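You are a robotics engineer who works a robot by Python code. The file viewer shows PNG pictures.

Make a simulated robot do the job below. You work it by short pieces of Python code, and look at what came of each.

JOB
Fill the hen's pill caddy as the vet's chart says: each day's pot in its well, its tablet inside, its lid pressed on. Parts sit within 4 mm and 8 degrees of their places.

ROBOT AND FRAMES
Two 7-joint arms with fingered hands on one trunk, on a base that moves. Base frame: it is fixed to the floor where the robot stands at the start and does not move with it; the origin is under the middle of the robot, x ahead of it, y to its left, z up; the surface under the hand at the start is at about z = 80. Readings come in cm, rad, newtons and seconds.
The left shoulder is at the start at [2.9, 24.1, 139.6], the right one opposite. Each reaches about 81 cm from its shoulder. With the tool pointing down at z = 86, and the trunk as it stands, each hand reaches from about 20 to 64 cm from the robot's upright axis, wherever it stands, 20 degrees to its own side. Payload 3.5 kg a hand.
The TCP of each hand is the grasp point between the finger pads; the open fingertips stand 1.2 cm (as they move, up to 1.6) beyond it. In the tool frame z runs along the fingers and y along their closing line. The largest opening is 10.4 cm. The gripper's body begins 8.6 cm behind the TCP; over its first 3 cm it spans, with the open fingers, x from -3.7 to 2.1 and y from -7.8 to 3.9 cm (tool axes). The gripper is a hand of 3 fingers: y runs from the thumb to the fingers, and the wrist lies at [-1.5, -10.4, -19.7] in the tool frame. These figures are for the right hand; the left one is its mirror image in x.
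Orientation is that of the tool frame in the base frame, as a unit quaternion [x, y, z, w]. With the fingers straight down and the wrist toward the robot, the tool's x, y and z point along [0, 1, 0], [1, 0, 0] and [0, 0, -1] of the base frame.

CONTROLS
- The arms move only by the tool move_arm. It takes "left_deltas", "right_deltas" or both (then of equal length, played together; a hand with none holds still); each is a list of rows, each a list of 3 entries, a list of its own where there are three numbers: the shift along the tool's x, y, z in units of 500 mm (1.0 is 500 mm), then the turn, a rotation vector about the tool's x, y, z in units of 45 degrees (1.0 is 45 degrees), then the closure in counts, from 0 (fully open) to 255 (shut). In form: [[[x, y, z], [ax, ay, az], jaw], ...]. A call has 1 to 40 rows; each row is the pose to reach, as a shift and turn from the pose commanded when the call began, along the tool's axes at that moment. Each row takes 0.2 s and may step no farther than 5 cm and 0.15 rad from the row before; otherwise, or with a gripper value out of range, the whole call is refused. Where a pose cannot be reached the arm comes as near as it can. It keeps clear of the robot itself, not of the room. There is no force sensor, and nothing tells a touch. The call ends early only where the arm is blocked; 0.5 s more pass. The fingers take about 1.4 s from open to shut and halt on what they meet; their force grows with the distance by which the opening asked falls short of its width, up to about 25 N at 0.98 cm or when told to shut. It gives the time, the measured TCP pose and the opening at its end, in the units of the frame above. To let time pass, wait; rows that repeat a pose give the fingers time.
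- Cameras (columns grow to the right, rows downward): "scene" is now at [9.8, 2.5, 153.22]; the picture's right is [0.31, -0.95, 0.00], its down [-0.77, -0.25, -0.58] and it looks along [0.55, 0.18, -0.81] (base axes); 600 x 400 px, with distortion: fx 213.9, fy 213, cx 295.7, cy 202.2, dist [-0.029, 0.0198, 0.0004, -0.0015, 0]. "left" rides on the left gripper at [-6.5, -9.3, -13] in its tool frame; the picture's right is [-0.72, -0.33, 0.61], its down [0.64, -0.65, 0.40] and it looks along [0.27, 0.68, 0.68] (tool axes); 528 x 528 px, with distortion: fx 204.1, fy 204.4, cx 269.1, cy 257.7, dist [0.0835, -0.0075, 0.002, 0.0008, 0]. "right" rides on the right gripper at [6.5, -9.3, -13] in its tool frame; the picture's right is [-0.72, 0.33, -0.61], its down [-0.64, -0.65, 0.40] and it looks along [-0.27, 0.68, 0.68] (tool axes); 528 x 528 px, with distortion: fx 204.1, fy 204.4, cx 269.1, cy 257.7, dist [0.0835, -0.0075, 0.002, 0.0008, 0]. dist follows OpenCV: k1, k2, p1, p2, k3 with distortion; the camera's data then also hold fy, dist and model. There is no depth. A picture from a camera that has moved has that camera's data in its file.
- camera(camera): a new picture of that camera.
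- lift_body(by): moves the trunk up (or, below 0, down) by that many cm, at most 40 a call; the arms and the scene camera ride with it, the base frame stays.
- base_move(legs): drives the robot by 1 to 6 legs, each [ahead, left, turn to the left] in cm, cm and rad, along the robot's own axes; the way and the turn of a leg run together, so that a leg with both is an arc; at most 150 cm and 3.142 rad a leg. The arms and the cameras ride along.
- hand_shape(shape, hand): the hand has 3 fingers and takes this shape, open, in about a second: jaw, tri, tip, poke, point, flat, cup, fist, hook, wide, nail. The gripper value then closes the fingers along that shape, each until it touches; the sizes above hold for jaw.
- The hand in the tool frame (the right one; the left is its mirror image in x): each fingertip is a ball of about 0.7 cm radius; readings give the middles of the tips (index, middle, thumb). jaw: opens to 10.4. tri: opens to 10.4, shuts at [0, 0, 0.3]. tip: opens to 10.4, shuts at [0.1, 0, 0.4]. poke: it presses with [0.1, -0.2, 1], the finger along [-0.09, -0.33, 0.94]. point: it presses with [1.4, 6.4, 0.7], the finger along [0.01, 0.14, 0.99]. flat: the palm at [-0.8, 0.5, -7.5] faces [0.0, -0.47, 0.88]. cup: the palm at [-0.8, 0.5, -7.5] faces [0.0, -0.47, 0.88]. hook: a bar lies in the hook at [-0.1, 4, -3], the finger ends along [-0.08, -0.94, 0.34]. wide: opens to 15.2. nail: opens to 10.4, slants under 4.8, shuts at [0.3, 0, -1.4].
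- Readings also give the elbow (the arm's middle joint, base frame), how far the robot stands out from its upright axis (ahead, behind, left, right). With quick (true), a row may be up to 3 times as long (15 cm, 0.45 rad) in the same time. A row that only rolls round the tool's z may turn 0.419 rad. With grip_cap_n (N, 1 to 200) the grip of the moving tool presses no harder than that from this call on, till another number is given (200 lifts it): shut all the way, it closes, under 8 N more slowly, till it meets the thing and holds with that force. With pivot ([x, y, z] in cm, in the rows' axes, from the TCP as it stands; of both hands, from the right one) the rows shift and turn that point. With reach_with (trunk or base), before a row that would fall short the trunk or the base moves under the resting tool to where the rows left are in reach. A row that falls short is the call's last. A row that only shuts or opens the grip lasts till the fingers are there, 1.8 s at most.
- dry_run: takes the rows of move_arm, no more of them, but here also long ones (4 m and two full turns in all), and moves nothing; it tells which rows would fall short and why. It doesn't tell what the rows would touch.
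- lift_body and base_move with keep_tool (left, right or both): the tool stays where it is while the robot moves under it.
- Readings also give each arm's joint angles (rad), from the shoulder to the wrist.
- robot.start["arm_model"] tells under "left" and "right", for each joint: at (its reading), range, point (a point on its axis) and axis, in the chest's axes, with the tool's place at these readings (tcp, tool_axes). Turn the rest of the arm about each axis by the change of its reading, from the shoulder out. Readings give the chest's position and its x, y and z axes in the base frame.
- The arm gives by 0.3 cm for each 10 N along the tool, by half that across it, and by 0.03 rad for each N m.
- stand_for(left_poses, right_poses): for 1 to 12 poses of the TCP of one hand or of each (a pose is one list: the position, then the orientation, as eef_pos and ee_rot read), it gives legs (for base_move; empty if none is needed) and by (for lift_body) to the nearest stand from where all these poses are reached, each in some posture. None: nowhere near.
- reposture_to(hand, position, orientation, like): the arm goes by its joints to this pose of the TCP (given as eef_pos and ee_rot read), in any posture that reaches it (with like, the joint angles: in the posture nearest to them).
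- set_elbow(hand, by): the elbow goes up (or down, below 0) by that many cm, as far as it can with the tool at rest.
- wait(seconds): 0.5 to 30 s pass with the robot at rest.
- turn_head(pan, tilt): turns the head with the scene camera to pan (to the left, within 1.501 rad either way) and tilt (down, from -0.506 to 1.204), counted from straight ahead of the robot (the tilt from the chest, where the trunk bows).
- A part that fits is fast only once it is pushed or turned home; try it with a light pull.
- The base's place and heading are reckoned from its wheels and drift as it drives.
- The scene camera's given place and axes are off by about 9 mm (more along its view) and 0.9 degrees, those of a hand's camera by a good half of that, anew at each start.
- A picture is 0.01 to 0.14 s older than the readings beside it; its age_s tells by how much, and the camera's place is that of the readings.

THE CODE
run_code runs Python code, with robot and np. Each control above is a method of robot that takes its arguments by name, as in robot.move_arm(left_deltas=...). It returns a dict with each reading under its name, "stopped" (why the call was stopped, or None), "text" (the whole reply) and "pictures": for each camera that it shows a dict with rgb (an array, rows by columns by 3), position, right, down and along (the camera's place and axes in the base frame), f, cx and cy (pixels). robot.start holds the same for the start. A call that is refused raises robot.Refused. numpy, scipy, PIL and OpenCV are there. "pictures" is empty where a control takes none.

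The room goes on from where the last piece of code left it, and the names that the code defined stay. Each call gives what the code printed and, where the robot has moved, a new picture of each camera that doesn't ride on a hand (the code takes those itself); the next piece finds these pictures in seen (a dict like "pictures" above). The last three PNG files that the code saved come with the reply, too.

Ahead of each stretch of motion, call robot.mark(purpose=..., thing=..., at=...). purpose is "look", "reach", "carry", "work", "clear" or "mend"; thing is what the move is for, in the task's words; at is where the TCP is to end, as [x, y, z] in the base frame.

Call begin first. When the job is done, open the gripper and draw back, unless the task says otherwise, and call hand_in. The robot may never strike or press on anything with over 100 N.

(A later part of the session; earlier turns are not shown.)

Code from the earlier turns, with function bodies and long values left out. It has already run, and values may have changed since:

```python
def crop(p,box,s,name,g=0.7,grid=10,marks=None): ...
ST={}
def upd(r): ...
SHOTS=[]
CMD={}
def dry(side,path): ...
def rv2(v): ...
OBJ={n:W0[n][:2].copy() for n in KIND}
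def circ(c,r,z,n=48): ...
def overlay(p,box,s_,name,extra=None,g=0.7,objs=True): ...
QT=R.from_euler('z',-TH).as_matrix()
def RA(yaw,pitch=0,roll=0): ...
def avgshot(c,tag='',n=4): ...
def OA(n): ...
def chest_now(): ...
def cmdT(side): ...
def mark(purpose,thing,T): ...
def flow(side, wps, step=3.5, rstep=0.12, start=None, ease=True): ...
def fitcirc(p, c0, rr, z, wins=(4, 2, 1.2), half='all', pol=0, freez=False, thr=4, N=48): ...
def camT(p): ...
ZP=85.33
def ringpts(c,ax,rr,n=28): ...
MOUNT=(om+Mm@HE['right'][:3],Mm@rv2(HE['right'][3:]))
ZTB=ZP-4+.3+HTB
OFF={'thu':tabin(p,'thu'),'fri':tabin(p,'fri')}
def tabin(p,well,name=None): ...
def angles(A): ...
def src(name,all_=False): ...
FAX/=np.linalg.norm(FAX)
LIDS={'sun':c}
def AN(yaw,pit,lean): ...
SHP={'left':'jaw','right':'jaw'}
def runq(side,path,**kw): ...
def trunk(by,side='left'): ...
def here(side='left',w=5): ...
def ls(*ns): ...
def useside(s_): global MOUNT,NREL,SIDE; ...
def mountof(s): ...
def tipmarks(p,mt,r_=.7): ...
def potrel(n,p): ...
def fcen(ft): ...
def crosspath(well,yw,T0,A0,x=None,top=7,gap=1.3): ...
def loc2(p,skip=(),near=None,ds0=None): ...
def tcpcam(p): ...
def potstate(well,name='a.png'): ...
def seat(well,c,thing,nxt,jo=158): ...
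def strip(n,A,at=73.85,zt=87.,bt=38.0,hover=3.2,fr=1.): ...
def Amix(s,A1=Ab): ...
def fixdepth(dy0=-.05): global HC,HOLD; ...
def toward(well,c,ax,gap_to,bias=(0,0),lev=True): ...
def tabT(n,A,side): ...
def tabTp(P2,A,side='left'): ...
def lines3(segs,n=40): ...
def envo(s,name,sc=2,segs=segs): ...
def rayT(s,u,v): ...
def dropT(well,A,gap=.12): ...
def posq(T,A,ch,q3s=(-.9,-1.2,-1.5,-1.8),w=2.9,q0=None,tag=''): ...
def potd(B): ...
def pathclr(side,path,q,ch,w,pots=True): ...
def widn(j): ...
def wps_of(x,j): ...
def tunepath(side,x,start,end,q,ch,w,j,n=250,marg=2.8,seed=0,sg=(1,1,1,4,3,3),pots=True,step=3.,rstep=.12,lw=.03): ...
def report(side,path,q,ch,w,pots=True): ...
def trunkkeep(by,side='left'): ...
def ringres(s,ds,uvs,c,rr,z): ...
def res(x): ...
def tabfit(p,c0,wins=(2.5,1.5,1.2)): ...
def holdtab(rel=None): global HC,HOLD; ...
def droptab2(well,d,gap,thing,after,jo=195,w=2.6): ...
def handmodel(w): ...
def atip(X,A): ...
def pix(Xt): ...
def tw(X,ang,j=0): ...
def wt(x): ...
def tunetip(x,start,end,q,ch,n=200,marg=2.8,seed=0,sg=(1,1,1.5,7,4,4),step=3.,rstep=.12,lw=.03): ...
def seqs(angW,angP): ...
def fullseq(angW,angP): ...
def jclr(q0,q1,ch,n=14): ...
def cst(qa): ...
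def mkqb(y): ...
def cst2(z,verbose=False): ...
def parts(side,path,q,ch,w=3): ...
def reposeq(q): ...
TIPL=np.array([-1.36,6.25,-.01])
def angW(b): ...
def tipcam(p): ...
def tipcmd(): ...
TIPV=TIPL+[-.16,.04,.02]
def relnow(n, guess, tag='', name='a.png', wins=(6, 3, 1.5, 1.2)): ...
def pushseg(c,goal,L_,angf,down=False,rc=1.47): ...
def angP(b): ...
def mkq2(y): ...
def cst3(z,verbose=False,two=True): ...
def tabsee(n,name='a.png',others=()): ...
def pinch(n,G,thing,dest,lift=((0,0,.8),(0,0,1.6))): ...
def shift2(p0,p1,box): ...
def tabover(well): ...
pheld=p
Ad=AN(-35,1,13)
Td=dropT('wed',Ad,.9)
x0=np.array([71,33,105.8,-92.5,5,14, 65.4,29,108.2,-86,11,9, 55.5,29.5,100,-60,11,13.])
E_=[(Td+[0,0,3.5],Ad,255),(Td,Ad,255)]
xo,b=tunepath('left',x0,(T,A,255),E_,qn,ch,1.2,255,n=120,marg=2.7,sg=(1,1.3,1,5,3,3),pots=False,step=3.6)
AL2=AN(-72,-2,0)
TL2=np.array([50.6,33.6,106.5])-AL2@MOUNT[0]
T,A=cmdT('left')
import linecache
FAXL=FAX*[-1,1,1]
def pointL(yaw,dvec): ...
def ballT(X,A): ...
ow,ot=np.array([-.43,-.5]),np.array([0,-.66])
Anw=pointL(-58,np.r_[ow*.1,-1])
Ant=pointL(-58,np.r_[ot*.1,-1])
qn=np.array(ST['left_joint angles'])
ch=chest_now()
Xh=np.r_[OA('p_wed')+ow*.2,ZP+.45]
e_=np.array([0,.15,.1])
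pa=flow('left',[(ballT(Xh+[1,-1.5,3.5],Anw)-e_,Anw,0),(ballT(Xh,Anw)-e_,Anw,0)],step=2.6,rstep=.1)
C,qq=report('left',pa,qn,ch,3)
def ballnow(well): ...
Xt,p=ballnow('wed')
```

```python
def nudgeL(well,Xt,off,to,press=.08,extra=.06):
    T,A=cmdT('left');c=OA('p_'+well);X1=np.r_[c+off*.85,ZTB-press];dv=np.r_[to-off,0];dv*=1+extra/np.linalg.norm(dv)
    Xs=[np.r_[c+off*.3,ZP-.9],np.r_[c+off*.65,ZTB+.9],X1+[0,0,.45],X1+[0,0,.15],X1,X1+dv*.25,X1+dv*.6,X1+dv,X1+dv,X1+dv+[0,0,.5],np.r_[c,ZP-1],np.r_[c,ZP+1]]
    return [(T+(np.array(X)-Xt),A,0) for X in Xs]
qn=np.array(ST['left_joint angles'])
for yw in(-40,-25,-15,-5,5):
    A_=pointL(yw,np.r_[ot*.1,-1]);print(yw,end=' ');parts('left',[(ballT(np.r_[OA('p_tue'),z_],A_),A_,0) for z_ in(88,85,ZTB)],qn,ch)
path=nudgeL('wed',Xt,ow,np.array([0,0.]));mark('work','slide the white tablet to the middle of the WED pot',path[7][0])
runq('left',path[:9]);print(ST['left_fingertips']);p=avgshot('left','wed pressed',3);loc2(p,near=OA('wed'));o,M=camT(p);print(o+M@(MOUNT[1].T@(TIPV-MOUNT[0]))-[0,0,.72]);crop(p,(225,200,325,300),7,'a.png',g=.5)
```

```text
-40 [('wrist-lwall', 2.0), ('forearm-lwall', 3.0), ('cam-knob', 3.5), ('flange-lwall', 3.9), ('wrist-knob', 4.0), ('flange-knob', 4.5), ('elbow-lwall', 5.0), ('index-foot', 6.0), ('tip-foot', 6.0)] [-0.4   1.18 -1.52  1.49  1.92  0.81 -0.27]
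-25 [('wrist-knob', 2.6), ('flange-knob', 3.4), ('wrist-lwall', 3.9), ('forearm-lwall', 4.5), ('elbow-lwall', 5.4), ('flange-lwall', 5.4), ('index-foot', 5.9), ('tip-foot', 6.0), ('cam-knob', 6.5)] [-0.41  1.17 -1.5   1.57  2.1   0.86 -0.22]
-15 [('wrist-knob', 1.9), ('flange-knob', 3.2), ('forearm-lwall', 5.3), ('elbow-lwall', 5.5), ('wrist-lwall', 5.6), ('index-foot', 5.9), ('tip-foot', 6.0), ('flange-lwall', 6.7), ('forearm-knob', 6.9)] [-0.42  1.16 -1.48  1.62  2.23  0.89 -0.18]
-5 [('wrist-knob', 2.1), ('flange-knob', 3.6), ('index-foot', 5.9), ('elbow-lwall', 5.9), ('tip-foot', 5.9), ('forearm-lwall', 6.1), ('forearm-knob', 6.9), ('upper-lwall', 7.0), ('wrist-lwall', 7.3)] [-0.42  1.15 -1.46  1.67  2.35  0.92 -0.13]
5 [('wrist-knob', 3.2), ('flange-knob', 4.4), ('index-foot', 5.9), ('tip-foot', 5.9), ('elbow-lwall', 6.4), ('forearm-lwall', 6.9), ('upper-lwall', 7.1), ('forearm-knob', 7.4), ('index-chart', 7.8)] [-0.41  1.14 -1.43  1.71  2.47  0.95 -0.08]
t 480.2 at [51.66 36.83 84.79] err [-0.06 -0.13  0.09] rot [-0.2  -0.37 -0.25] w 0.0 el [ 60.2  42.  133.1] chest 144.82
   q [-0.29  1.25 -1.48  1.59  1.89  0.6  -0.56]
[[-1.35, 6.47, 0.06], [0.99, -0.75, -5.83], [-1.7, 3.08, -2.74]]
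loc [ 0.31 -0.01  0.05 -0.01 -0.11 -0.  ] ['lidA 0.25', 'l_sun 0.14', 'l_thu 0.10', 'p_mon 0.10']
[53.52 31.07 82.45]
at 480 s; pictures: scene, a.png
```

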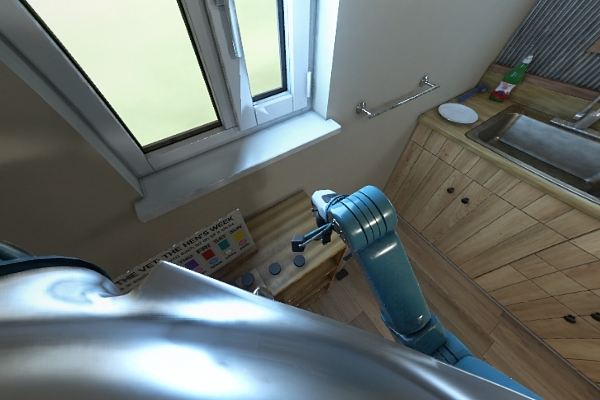

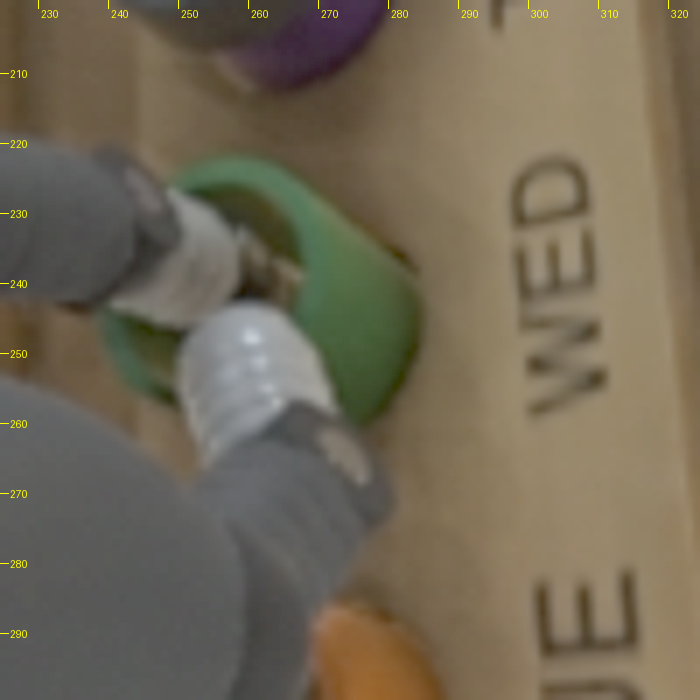

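```python
Ant=pointL(-32,np.r_[ot*.1,-1]);Xh=np.r_[OA('p_tue')+ot*.2,ZP+.45];e_=np.array([-.1,.15,-.02])
mark('reach','white tablet in the TUE pot, to centre it',ballT(np.r_[OA('p_tue')+ot*.85,ZTB],Ant))
pa=path[9:]+flow('left',[(ballT(Xh+[0,-3.5,2.2],pointL(-44,(0,-.05,-1)))-e_,pointL(-44,(0,-.05,-1)),0),(ballT(Xh+[0,-.5,1.5],Ant)-e_,Ant,0),(ballT(Xh,Ant)-e_,Ant,0)],step=2.6,rstep=.11,start=path[-1])
C,qq=report('left',pa,np.array(ST['left_joint angles']),ch,3);print(C[:,8].round(1));assert C[:,:8].min()>1.8 and dry('left',pa).startswith('every');runq('left',pa)
Xt,p=ballnow('tue');print(fitcirc(p,OA('p_wed'),1.43,ZP),OA('p_wed'));tabin(p,'wed','b.png')
```

```text
9 {'lwall': (3.2, 8), 'pots': (-2.1, 0)} q [-0.43  1.28 -1.52  1.69  2.04  0.89 -0.29]
[-2.1 -1.2  0.8  1.4  2.2  2.4  2.2  1.3  0.2]
t 482.5 at [49.15 41.44 88.09] err [-0.02  0.13 -0.02] rot [-0.02 -0.27 -0.03] w 0.0 el [ 59.1  43.1 134.4] chest 144.82
   q [-0.45  1.28 -1.5   1.68  2.04  0.89 -0.29]
loc [ 0.13 -0.02  0.16 -0.05 -0.12  0.05] ['l_fri 0.45', 'l_thu 0.34', 'p_wed 0.10']
ball bottom by camera [53.33 36.84 85.75] cmd [53.48 36.85 85.8 ] pot [53.38 37.13] [[-1.32, 6.26, -0.04], [0.99, -0.75, -5.83], [-1.7, 3.08, -2.74]]
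(array([53.37, 31.11, 85.33]), 48, 0.1) [53.37 31.11]
code78:7: RuntimeWarning: Mean of empty slice.
  uv=projM(o,M,p,X[k]);I=np.stack([map_coordinates(p['g'][...,j],[uv[:,1],uv[:,0]],order=1) for j in range(3)],1);I-=I.mean(0);U=np.linalg.svd(I,full_matrices=False)[0]
numpy/_core/_methods.py:136: RuntimeWarning: invalid value encountered in divide
  ret = um.true_divide(
numpy/_core/_methods.py:222: RuntimeWarning: Degrees of freedom <= 0 for slice
  ret = _var(a, axis=axis, dtype=dtype, out=out, ddof=ddof,
numpy/_core/_methods.py:180: RuntimeWarning: invalid value encountered in divide
  arrmean = um.true_divide(arrmean, div, out=arrmean,
numpy/_core/_methods.py:214: RuntimeWarning: invalid value encountered in scalar divide
  ret = ret.dtype.type(ret / rcount)
Traceback (most recent call last):
  File "code304", line 5, in <module>
    Xt,p=ballnow('tue');print(fitcirc(p,OA('p_wed'),1.43,ZP),OA('p_wed'));tabin(p,'wed','b.png')
                                                                          ~~~~~^^^^^^^^^^^^^^^^^
  File "code78", line 16, in tabin
    ang=np.degrees(np.arctan2(np.linalg.norm(o[:2]-c),o[2]-ZP));print(well,'tablet offset',best[1],'=',round(float(np.linalg.norm(best[1])),2),'match',round(best[0],2),'view',round(ang))
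                                                                                                                   ~~~~~~~~~~~~~~^^^^^^^^^
TypeError: unsupported operand type(s) for *: 'NoneType' and 'NoneType'
at 482 s; pictures: scene, a.png
```

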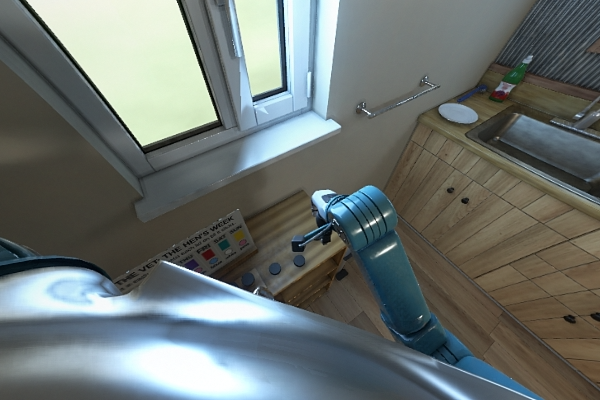

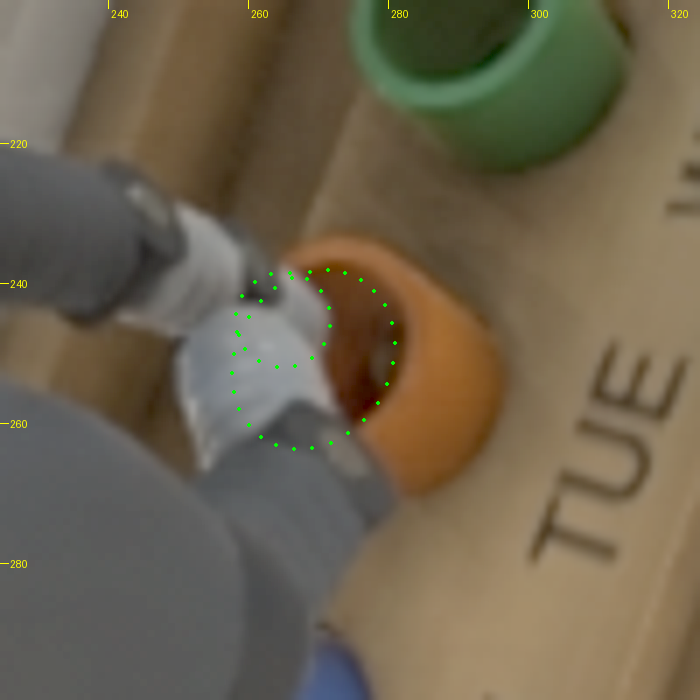

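```python
fs=[fitcirc(s,OA('p_tue'),1.43,ZP,wins=(3,1.5,1.2)) for s in SHOTS if s.get('tag') in('tue dropped','mon dropped','wed from above','tip tue','mon from above','tue from above') and 'ds' in s];print(*fs,sep='\n')
cn=np.median([f_[0][:2] for f_ in fs if f_],0);print(cn);OBJ['p_tue']=(QT.T@np.r_[cn,0])[:2]
path=nudgeL('tue',Xt,ot,np.array([0,0.]),press=.06);mark('work','slide the white tablet to the middle of the TUE pot',path[7][0])
assert np.linalg.norm(cn-OA('tue'))<.2;runq('left',path[:9]);print(ST['left_fingertips']);p=avgshot('left','tue pressed',3);loc2(p,near=OA('tue'));o,M=camT(p);print(o+M@(MOUNT[1].T@(TIPV-MOUNT[0]))-[0,0,.72]);NP=path[9:]
```

```text
(array([53.34, 37.04, 85.33]), 48, 0.1)
(array([53.34, 37.04, 85.33]), 48, 0.11)
(array([53.37, 37.11, 85.33]), 36, 0.13)
(array([53.33, 37.05, 85.33]), 48, 0.12)
(array([53.37, 37.12, 85.33]), 44, 0.2)
(array([53.37, 37.12, 85.33]), 45, 0.31)
(array([53.23, 36.93, 85.33]), 22, 0.1)
[53.34 37.05]
t 484.7 at [49.14 41.64 84.67] err [-0.04 -0.03  0.02] rot [-0.22 -0.46 -0.34] w 0.0 el [ 57.8  42.8 131.5] chest 144.98
   q [-0.39  1.17 -1.54  1.52  2.01  0.86 -0.23]
[[-1.39, 6.33, -0.12], [0.99, -0.75, -5.83], [-1.7, 3.08, -2.74]]
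loc [ 0.22 -0.04  0.05  0.04 -0.07  0.03] ['l_fri 0.83', 'p_wed 0.08']
[53.33 37.13 82.5 ]
at 486 s; pictures: scene
```

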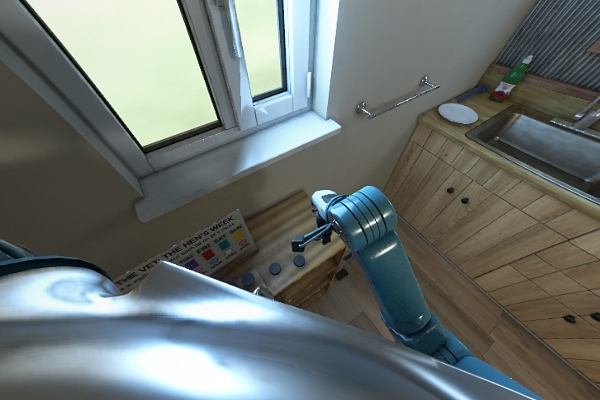

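```python
AL3=AN(-70,-6,0);TL3=np.array([50.8,35.5,113])-AL3@MOUNT[0];print(TL3)
pa=NP+flow('left',[(ballT(np.r_[OA('p_tue')+[1,-2,],90.5],AN(-42,-12,0)),AN(-42,-12,0),0),(TL3,AL3,0)],step=3.4,rstep=.12,start=NP[-1])
C,qq=report('left',pa,np.array(ST['left_joint angles']),chest_now(),3);assert C[:,:8].min()>1.8 and dry('left',pa).startswith('every');mark('clear','TUE pot',TL3);runq('left',pa)
p=avgshot('left','three from above',8);loc2(p,near=OA('tue'))
for w_,nm_ in(('wed','a.png'),('tue','b.png'),('mon','c.png')): OFF[w_]=tabin(p,w_,nm_);print(fitcirc(p,OA('p_'+w_),1.43,ZP,wins=(3,1.5,1.2)),OA(w_))
```

```text
[59.76 30.67 98.67]
11 {'lwall': (2.8, 0), 'knob': (3.5, 0), 'chart': (2.2, 10), 'pots': (-2.2, 0)} q [-0.26  1.73 -1.4   2.02  1.74  0.63 -0.56]
t 488.9 at [59.78 30.81 98.62] err [ 0.02  0.14 -0.05] rot [ 0.41 -0.3  -0.01] w 0.0 el [ 64.5  39.8 146.7] chest 144.98
   q [-0.28  1.73 -1.38  2.03  1.76  0.64 -0.58]
loc [ 0.   -0.05 -0.   -0.02  0.01 -0.07] ['l_fri 0.26', 'p_tue 0.24', 'p_mon 0.14', 'p_wed 0.49']
wed tablet offset [-0.28 -0.36] = 0.46 match 0.89 view 11
(array([53.45, 31.13, 85.33]), 40, 0.1) [53.4  31.08]
tue tablet offset [-0.16 -0.32] = 0.36 match 0.98 view 6
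(array([53.32, 37.07, 85.33]), 47, 0.2) [53.34 37.05]
mon tablet offset [-0.16 -0.04] = 0.16 match 0.98 view 16
(array([53.26, 43.05, 85.33]), 48, 0.21) [53.3  43.01]
at 489 s; pictures: scene, a.png, b.png, c.png
```

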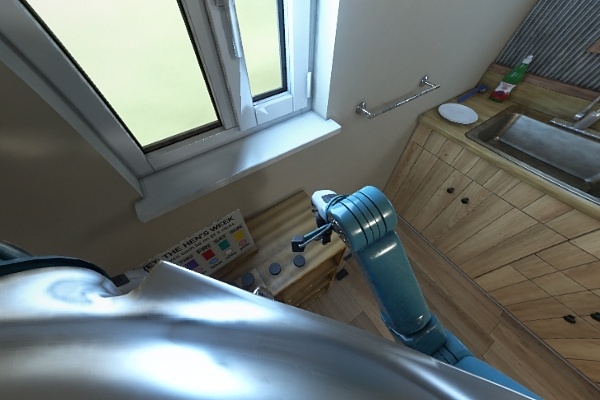

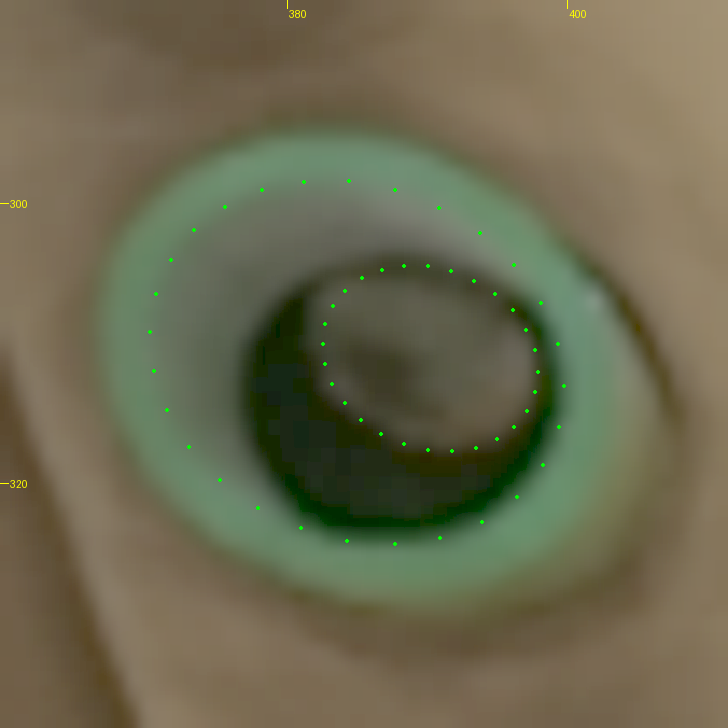

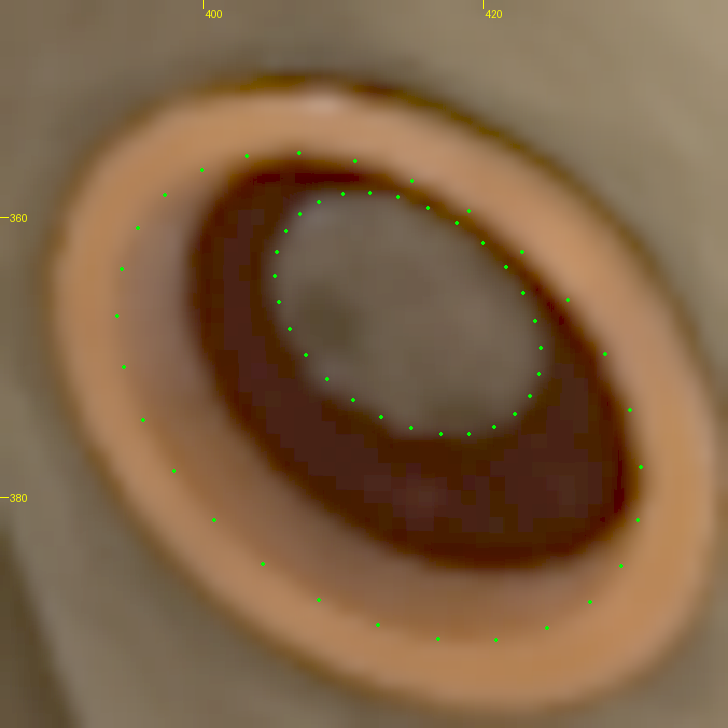

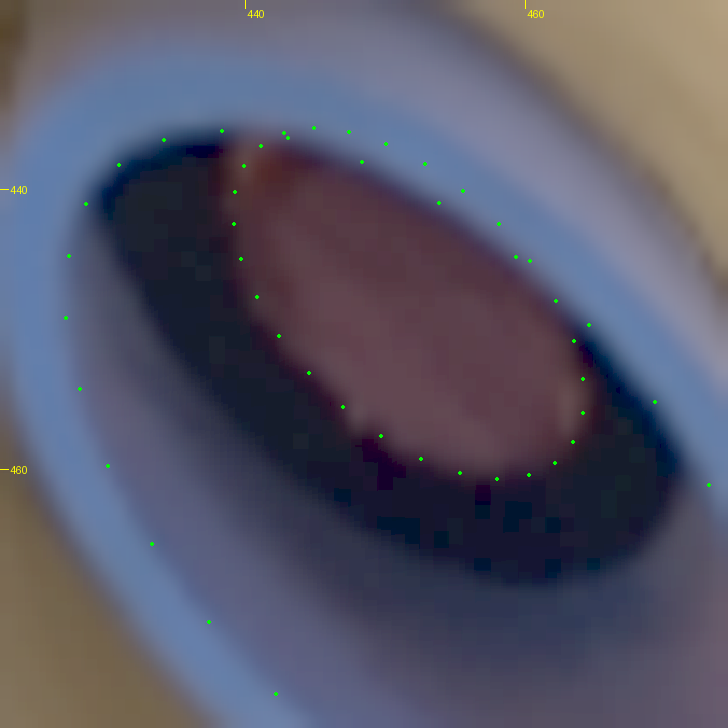

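```python
OBJ['p_wed']=(QT.T@np.r_[53.43,31.13,0])[:2];OBJ['p_tue']=(QT.T@np.r_[53.33,37.07,0])[:2]
ow,ot=np.array([-.28,-.38]),np.array([-.16,-.32]);Anw=pointL(-58,np.r_[ow*.1,-1]);Ant=pointL(-32,np.r_[ot*.1,-1]);Xh=np.r_[OA('p_wed')+ow*.2,ZP+.45];e_=np.array([-.13,.15,-.04])
mark('mend','white tablet in the WED pot, to centre it',ballT(np.r_[OA('p_wed')+ow,ZTB],Anw))
pa=flow('left',[(ballT(Xh+[1,-1.,4.5],Anw)-e_,Anw,0),(ballT(Xh,Anw)-e_,Anw,0)],step=3.2,rstep=.1);C,qq=report('left',pa,np.array(ST['left_joint angles']),chest_now(),3);assert C[:,:8].min()>1.5 and dry('left',pa).startswith('every');runq('left',pa)
Xt,p=ballnow('wed');print(fitcirc(p,OA('p_wed'),1.43,ZP,wins=(2.5,1.2)))
```

```text
6 {'chart': (3.3, 0), 'pots': (0.2, 5)} q [-0.34  1.36 -1.45  1.76  1.99  0.64 -0.68]
t 490.6 at [51.5  36.78 88.05] err [-0.08  0.03 -0.2 ] rot [ 0.21 -0.07  0.07] w 0.0 el [ 61.1  42.2 136.1] chest 144.98
   q [-0.34  1.35 -1.44  1.76  2.    0.64 -0.69]
loc [ 0.21  0.02  0.07  0.02 -0.1   0.02] ['l_sun 0.10', 'l_fri 0.41', 'l_thu 0.20', 'p_mon 0.09']
ball bottom by camera [53.48 30.98 85.72] cmd [53.5  30.9  85.82] pot [53.43 31.13] [[-1.44, 6.33, 0.02], [0.99, -0.75, -5.83], [-1.7, 3.08, -2.74]]
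(array([53.48, 31.23, 85.33]), 17, 0.15)
at 491 s; pictures: scene, a.png
```

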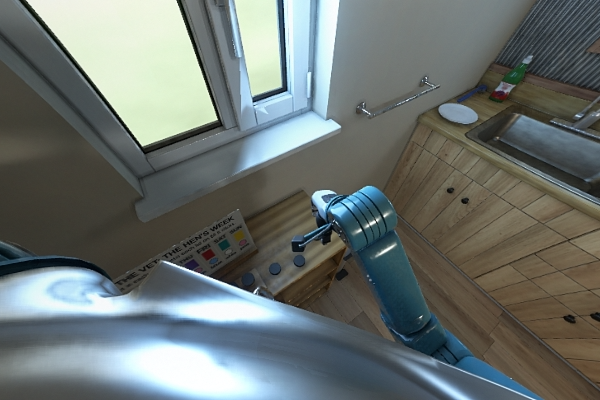

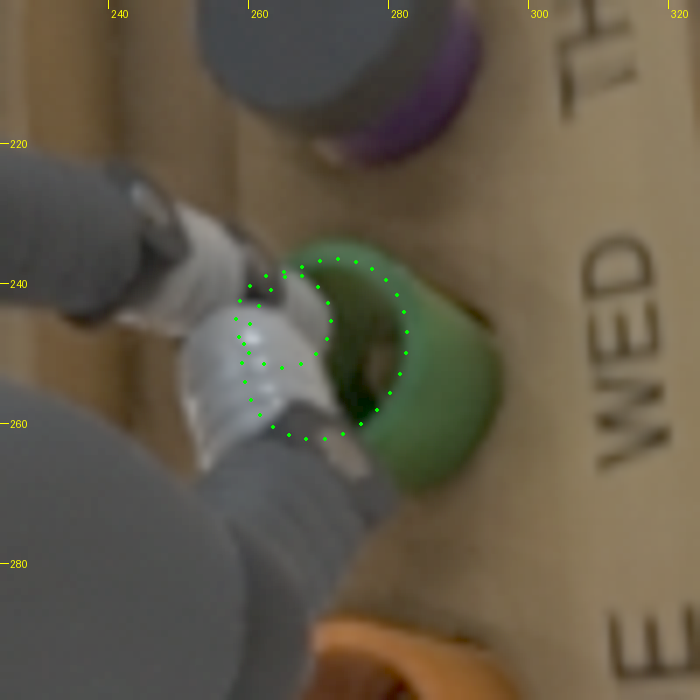

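```python
OBJ['p_wed']=(QT.T@np.r_[53.46,31.17,0])[:2]
t=src('nudgeL')[-1][1].replace('off*.85,ZTB','off*1.05,ZTB');exec(t,globals())
path=nudgeL('wed',Xt,ow,np.array([0,0.]),press=0.,extra=.22);mark('work','slide the white tablet to the middle of the WED pot',path[7][0])
runq('left',path[:9]);print(ST['left_fingertips']);p=avgshot('left','wed pressed',3);loc2(p,near=OA('wed'));o,M=camT(p);print(o+M@(MOUNT[1].T@(TIPV-MOUNT[0]))-[0,0,.72],'aim',Xt+path[8][0]-(path[0][0]-(np.r_[OA('p_wed')+ow*.3,ZP-.9]-Xt)))
Xh=np.r_[OA('p_tue')+ot*.2,ZP+.45];e_=np.array([-.13,.02,-.04]);mark('mend','white tablet in the TUE pot, to centre it',ballT(np.r_[OA('p_tue')+ot,ZTB],Ant))
pa=path[9:]+flow('left',[(ballT(Xh+[0,-3.5,2.2],pointL(-44,(0,-.05,-1)))-e_,pointL(-44,(0,-.05,-1)),0),(ballT(Xh+[0,-.5,1.5],Ant)-e_,Ant,0),(ballT(Xh,Ant)-e_,Ant,0)],step=2.6,rstep=.11,start=path[-1])
C,qq=report('left',pa,np.array(ST['left_joint angles']),chest_now(),3);assert C[:,:8].min()>1.8 and dry('left',pa).startswith('every');runq('left',pa)
Xt,p=ballnow('tue');print(fitcirc(p,OA('p_tue'),1.43,ZP,wins=(2.5,1.2)),fitcirc(p,OA('p_wed'),1.43,ZP,wins=(2.5,1.2)))
```

```text
t 492.6 at [51.62 37.19 85.01] err [-0.05  0.09  0.12] rot [ 0.08 -0.1   0.04] w 9.6 el [ 59.8  42.1 133.1] chest 144.98
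   q [-0.33  1.25 -1.43  1.6   1.94  0.6  -0.62]
[[-1.44, 6.33, 0.02], [0.99, -0.75, -5.83], [-1.7, 3.08, -2.74]]
loc [ 0.31  0.06 -0.03  0.02 -0.09  0.  ] ['lidA 0.10', 'l_sun 0.14', 'l_thu 0.06', 'p_mon 0.19']
[53.54 31.34 82.49] aim [53.58 31.33 82.35]
9 {'lwall': (3.7, 8), 'pots': (-2.2, 0)} q [-0.47  1.29 -1.46  1.72  2.1   0.85 -0.34]
t 494.9 at [49.15 41.48 88.31] err [ 0.01  0.1  -0.04] rot [-0.17 -0.04  0.11] w 0.0 el [ 59.4  43.3 135. ] chest 144.98
   q [-0.48  1.29 -1.45  1.71  2.09  0.85 -0.34]
loc [ 0.23  0.07  0.17 -0.01 -0.15  0.11] ['l_fri 0.17', 'l_thu 0.20', 'p_wed 0.07']
ball bottom by camera [53.33 36.95 85.75] cmd [53.43 36.99 85.82] pot [53.33 37.07] [[-1.44, 6.33, 0.02], [0.99, -0.75, -5.83], [-1.7, 3.08, -2.74]]
(array([53.29, 37.03, 85.33]), 22, 0.1) (array([53.46, 31.17, 85.33]), 48, 0.09)
at 495 s; pictures: scene, a.png
```

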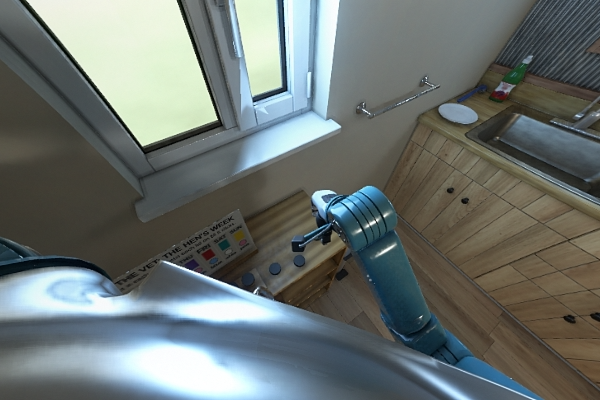

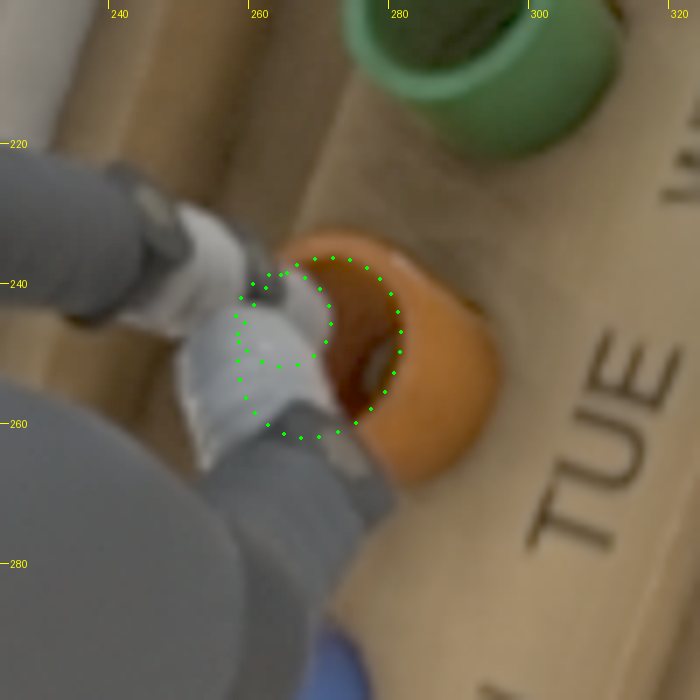

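```python
path=nudgeL('tue',Xt,ot,np.array([0,0.]),press=-.03,extra=.18);mark('work','slide the white tablet to the middle of the TUE pot',path[7][0])
runq('left',path[:9]);NP=path[9:]
AL3=AN(-70,-6,0);TL3=np.array([51.,34.5,111])-AL3@MOUNT[0]
pa=NP+flow('left',[(ballT(np.r_[OA('p_tue')+[1,-2,],90.5],AN(-42,-12,0)),AN(-42,-12,0),0),(TL3,AL3,0)],step=3.4,rstep=.12,start=NP[-1])
C,qq=report('left',pa,np.array(ST['left_joint angles']),chest_now(),3);assert C[:,:8].min()>1.7 and dry('left',pa).startswith('every');mark('clear','TUE pot',TL3);runq('left',pa)
p=avgshot('left','three from above',10);loc2(p,near=OA('tue'))
for w_,nm_ in(('wed','a.png'),('tue','b.png'),('mon','c.png')): OFF[w_]=tabin(p,w_,nm_);print(fitcirc(p,OA('p_'+w_),1.43,ZP,wins=(3,1.5,1.2)),OA(w_))
```

```text
t 497.0 at [49.14 41.68 84.98] err [-0.07  0.04 -0.  ] rot [-0.14 -0.15  0.04] w 9.58 el [ 57.6  43.4 132.5] chest 144.98
   q [-0.45  1.19 -1.43  1.56  2.06  0.79 -0.3 ]
11 {'lwall': (3.5, 0), 'chart': (1.8, 10), 'pots': (-2.2, 0)} q [-0.33  1.66 -1.29  1.98  1.79  0.6  -0.6 ]
t 499.6 at [59.92 29.78 96.69] err [-0.04  0.11  0.02] rot [ 0.25  0.15 -0.09] w 9.58 el [ 64.7  40.  144.5] chest 144.98
   q [-0.35  1.66 -1.27  1.98  1.79  0.6  -0.61]
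loc [ 0.17  0.06 -0.    0.07 -0.09 -0.13] ['p_tue 0.11', 'p_mon 0.14', 'p_wed 0.20']
wed tablet offset [0.12 0.16] = 0.2 match 0.91 view 10
(array([53.49, 31.17, 85.33]), 47, 0.13) [53.4  31.08]
tue tablet offset [-0.12  0.16] = 0.2 match 0.96 view 8
(array([53.32, 37.09, 85.33]), 46, 0.11) [53.34 37.05]
mon tablet offset [-0.16 -0.04] = 0.16 match 0.98 view 19
(array([53.25, 43.05, 85.33]), 46, 0.22) [53.3  43.01]
at 500 s; pictures: scene, a.png, b.png, c.png
```

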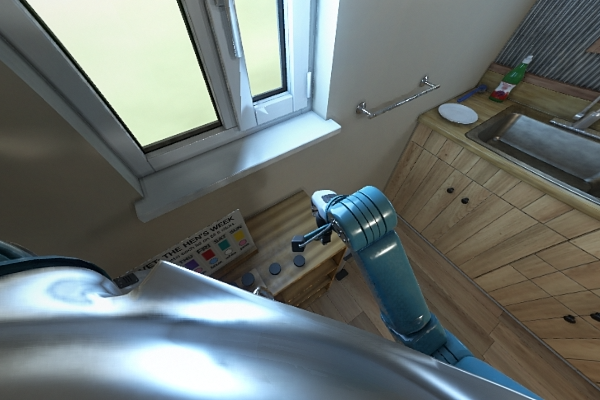

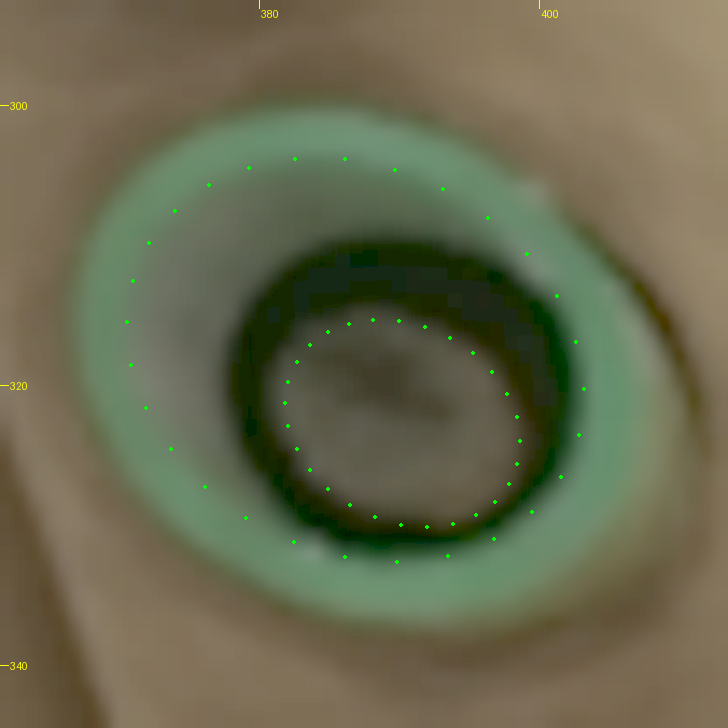

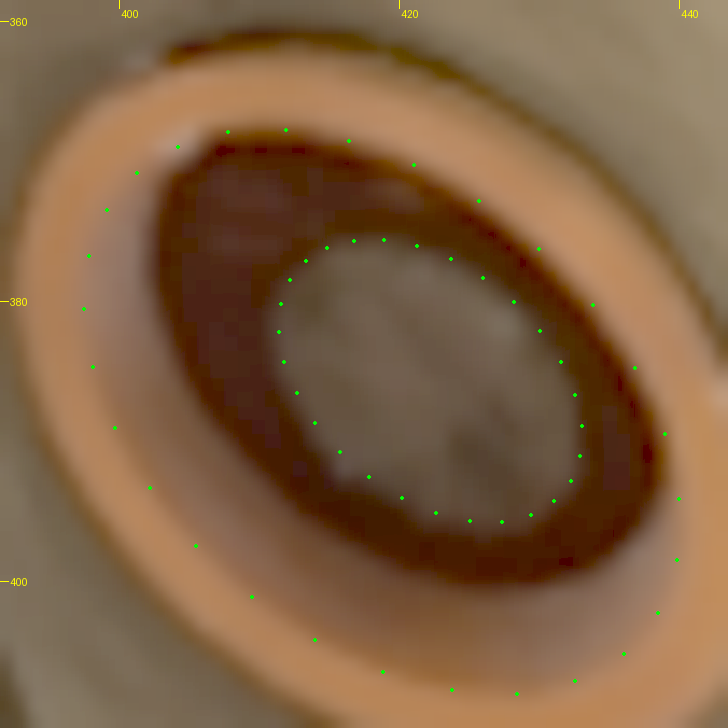

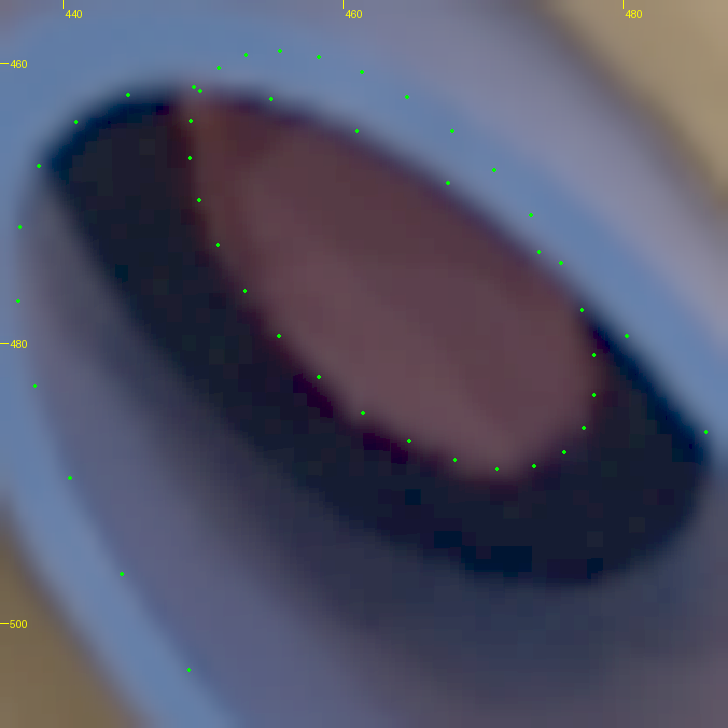

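```python
ls('useside','lidgrasp','lidseen','golid','takelid','lidfit','lidguess','lidview','lidhand','overlid','rimfit','lidover','lidenter','lidstate','presspull','pullview','setback','letgo','lidon','carrylid','leftlid')
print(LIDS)
```

```text
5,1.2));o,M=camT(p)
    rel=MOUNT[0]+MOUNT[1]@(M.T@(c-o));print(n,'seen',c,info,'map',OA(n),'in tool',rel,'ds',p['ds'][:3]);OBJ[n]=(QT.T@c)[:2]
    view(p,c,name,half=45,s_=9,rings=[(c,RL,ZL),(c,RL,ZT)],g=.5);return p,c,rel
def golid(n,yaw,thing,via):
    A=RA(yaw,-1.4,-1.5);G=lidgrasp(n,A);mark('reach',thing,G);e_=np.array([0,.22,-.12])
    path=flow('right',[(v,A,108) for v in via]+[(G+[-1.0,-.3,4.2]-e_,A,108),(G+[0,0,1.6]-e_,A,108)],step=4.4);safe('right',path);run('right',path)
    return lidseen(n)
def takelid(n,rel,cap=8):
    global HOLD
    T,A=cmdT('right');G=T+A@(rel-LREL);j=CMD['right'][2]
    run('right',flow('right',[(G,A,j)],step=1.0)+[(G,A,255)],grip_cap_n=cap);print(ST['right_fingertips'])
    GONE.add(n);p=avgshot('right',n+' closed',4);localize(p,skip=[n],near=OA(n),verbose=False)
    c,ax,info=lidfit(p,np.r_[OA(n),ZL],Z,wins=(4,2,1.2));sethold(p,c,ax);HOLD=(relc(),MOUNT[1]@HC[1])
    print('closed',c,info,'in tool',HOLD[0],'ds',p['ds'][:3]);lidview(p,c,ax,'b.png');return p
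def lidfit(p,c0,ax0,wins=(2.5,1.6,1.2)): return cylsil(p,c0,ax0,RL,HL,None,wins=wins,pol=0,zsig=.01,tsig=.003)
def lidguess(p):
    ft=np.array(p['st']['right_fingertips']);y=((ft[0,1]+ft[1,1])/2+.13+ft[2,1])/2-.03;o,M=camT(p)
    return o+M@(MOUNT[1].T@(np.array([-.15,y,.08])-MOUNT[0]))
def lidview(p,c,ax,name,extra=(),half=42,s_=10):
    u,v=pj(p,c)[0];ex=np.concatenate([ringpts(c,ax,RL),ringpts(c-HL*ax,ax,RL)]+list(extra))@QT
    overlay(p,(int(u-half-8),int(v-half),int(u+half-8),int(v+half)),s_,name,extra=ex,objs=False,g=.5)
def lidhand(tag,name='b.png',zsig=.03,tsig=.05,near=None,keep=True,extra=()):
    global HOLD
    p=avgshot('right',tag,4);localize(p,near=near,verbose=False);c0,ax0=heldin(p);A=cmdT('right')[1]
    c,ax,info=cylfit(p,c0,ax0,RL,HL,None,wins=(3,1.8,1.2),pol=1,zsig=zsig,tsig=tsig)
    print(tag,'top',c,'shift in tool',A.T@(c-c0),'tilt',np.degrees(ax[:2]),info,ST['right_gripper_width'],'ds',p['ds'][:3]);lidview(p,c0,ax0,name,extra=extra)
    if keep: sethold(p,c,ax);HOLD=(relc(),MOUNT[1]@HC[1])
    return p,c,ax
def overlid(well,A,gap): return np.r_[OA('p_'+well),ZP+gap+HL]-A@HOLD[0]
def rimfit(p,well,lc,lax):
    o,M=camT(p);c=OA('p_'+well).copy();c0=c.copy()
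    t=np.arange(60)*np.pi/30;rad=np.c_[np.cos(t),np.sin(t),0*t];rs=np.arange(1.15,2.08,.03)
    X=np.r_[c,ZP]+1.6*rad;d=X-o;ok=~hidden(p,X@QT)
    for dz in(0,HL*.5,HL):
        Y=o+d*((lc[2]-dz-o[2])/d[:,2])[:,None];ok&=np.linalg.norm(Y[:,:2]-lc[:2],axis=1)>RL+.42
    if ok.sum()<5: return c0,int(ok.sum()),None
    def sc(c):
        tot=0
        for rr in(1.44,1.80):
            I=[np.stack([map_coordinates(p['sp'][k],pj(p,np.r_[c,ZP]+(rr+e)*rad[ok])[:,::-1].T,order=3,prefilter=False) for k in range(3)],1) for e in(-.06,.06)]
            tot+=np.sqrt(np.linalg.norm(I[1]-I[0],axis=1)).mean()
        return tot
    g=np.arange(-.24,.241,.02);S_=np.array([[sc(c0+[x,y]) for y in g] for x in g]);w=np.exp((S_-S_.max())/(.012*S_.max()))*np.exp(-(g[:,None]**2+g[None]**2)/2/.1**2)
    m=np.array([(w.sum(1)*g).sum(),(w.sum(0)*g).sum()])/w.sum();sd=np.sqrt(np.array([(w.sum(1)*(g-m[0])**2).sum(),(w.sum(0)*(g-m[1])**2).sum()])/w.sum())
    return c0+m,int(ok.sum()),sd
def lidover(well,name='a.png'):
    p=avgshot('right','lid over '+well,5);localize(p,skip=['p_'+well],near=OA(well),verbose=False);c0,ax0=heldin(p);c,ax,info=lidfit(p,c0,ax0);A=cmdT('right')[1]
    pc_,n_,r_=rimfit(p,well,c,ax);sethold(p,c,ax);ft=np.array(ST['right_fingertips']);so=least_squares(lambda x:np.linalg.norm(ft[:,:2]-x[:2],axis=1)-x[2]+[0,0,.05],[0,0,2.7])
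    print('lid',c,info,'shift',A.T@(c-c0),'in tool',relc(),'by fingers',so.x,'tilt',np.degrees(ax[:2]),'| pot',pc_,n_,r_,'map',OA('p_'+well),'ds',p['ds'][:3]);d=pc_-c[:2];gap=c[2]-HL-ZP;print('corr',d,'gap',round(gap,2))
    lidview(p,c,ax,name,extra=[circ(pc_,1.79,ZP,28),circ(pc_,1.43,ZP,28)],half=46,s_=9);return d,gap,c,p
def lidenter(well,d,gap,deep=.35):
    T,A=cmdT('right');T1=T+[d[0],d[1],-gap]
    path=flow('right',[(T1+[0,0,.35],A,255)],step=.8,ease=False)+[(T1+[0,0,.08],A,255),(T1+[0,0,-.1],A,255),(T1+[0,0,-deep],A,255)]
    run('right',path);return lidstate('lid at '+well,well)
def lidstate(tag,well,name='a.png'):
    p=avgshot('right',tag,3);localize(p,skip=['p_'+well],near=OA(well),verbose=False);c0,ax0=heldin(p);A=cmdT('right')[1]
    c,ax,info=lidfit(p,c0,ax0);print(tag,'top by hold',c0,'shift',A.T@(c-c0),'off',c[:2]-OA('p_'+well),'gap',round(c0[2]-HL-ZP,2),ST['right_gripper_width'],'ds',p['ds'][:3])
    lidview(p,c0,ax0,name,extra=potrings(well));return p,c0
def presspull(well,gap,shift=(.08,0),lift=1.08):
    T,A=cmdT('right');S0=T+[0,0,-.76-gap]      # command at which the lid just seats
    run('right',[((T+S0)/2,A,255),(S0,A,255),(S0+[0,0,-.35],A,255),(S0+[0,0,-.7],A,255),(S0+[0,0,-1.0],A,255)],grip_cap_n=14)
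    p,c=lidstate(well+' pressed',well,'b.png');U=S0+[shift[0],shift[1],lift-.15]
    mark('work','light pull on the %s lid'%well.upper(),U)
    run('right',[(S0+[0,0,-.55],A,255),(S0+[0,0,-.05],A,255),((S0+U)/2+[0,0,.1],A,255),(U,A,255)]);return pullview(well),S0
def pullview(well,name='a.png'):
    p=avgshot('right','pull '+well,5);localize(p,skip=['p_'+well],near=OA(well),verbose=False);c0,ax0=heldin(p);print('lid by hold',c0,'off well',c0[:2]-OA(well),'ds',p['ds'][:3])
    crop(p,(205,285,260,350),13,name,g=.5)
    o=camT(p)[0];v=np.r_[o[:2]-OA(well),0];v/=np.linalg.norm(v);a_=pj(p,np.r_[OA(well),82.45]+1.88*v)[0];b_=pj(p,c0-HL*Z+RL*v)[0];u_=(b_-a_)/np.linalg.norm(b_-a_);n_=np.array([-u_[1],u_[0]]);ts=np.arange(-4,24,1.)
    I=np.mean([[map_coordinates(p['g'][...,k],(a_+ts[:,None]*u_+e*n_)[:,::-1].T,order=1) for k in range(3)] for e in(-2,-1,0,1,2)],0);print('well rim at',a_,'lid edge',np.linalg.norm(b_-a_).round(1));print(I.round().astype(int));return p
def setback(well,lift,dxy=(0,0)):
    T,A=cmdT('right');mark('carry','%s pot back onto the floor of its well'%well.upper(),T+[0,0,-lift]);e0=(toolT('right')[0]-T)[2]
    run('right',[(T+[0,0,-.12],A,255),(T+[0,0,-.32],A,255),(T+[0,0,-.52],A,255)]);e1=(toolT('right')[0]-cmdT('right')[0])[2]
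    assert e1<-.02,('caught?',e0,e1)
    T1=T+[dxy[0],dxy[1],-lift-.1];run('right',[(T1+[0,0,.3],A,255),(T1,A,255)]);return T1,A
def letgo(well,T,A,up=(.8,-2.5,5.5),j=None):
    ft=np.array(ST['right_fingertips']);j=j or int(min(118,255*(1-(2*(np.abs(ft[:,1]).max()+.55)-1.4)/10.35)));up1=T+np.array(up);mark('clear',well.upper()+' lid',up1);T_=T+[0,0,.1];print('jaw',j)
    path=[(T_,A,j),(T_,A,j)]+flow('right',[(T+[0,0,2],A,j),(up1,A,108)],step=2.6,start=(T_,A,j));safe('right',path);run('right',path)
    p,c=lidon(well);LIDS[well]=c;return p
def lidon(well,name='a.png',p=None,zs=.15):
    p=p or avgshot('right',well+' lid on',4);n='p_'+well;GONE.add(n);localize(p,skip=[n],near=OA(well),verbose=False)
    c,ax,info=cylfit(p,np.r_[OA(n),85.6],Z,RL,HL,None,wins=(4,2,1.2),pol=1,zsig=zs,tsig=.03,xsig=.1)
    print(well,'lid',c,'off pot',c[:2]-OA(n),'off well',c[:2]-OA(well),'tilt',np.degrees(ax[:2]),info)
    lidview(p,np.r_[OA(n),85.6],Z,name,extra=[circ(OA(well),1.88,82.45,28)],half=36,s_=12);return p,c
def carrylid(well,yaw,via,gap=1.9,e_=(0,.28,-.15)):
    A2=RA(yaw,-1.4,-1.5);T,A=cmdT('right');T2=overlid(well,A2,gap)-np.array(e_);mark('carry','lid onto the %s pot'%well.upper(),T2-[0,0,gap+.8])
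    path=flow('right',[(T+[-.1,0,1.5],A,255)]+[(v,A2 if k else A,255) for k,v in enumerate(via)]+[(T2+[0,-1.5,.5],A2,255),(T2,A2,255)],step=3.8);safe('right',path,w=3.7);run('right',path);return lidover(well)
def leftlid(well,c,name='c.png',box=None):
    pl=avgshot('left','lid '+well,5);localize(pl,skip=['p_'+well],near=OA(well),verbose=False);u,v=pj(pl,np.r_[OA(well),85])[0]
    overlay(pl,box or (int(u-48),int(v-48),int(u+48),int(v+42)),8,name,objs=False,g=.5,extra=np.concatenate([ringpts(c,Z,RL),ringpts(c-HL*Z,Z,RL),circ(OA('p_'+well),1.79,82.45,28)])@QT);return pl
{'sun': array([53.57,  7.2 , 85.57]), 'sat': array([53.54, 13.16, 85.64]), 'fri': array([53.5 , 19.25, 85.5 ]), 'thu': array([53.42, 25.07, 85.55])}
at 500 s; pictures: none, as the robot has not moved
```

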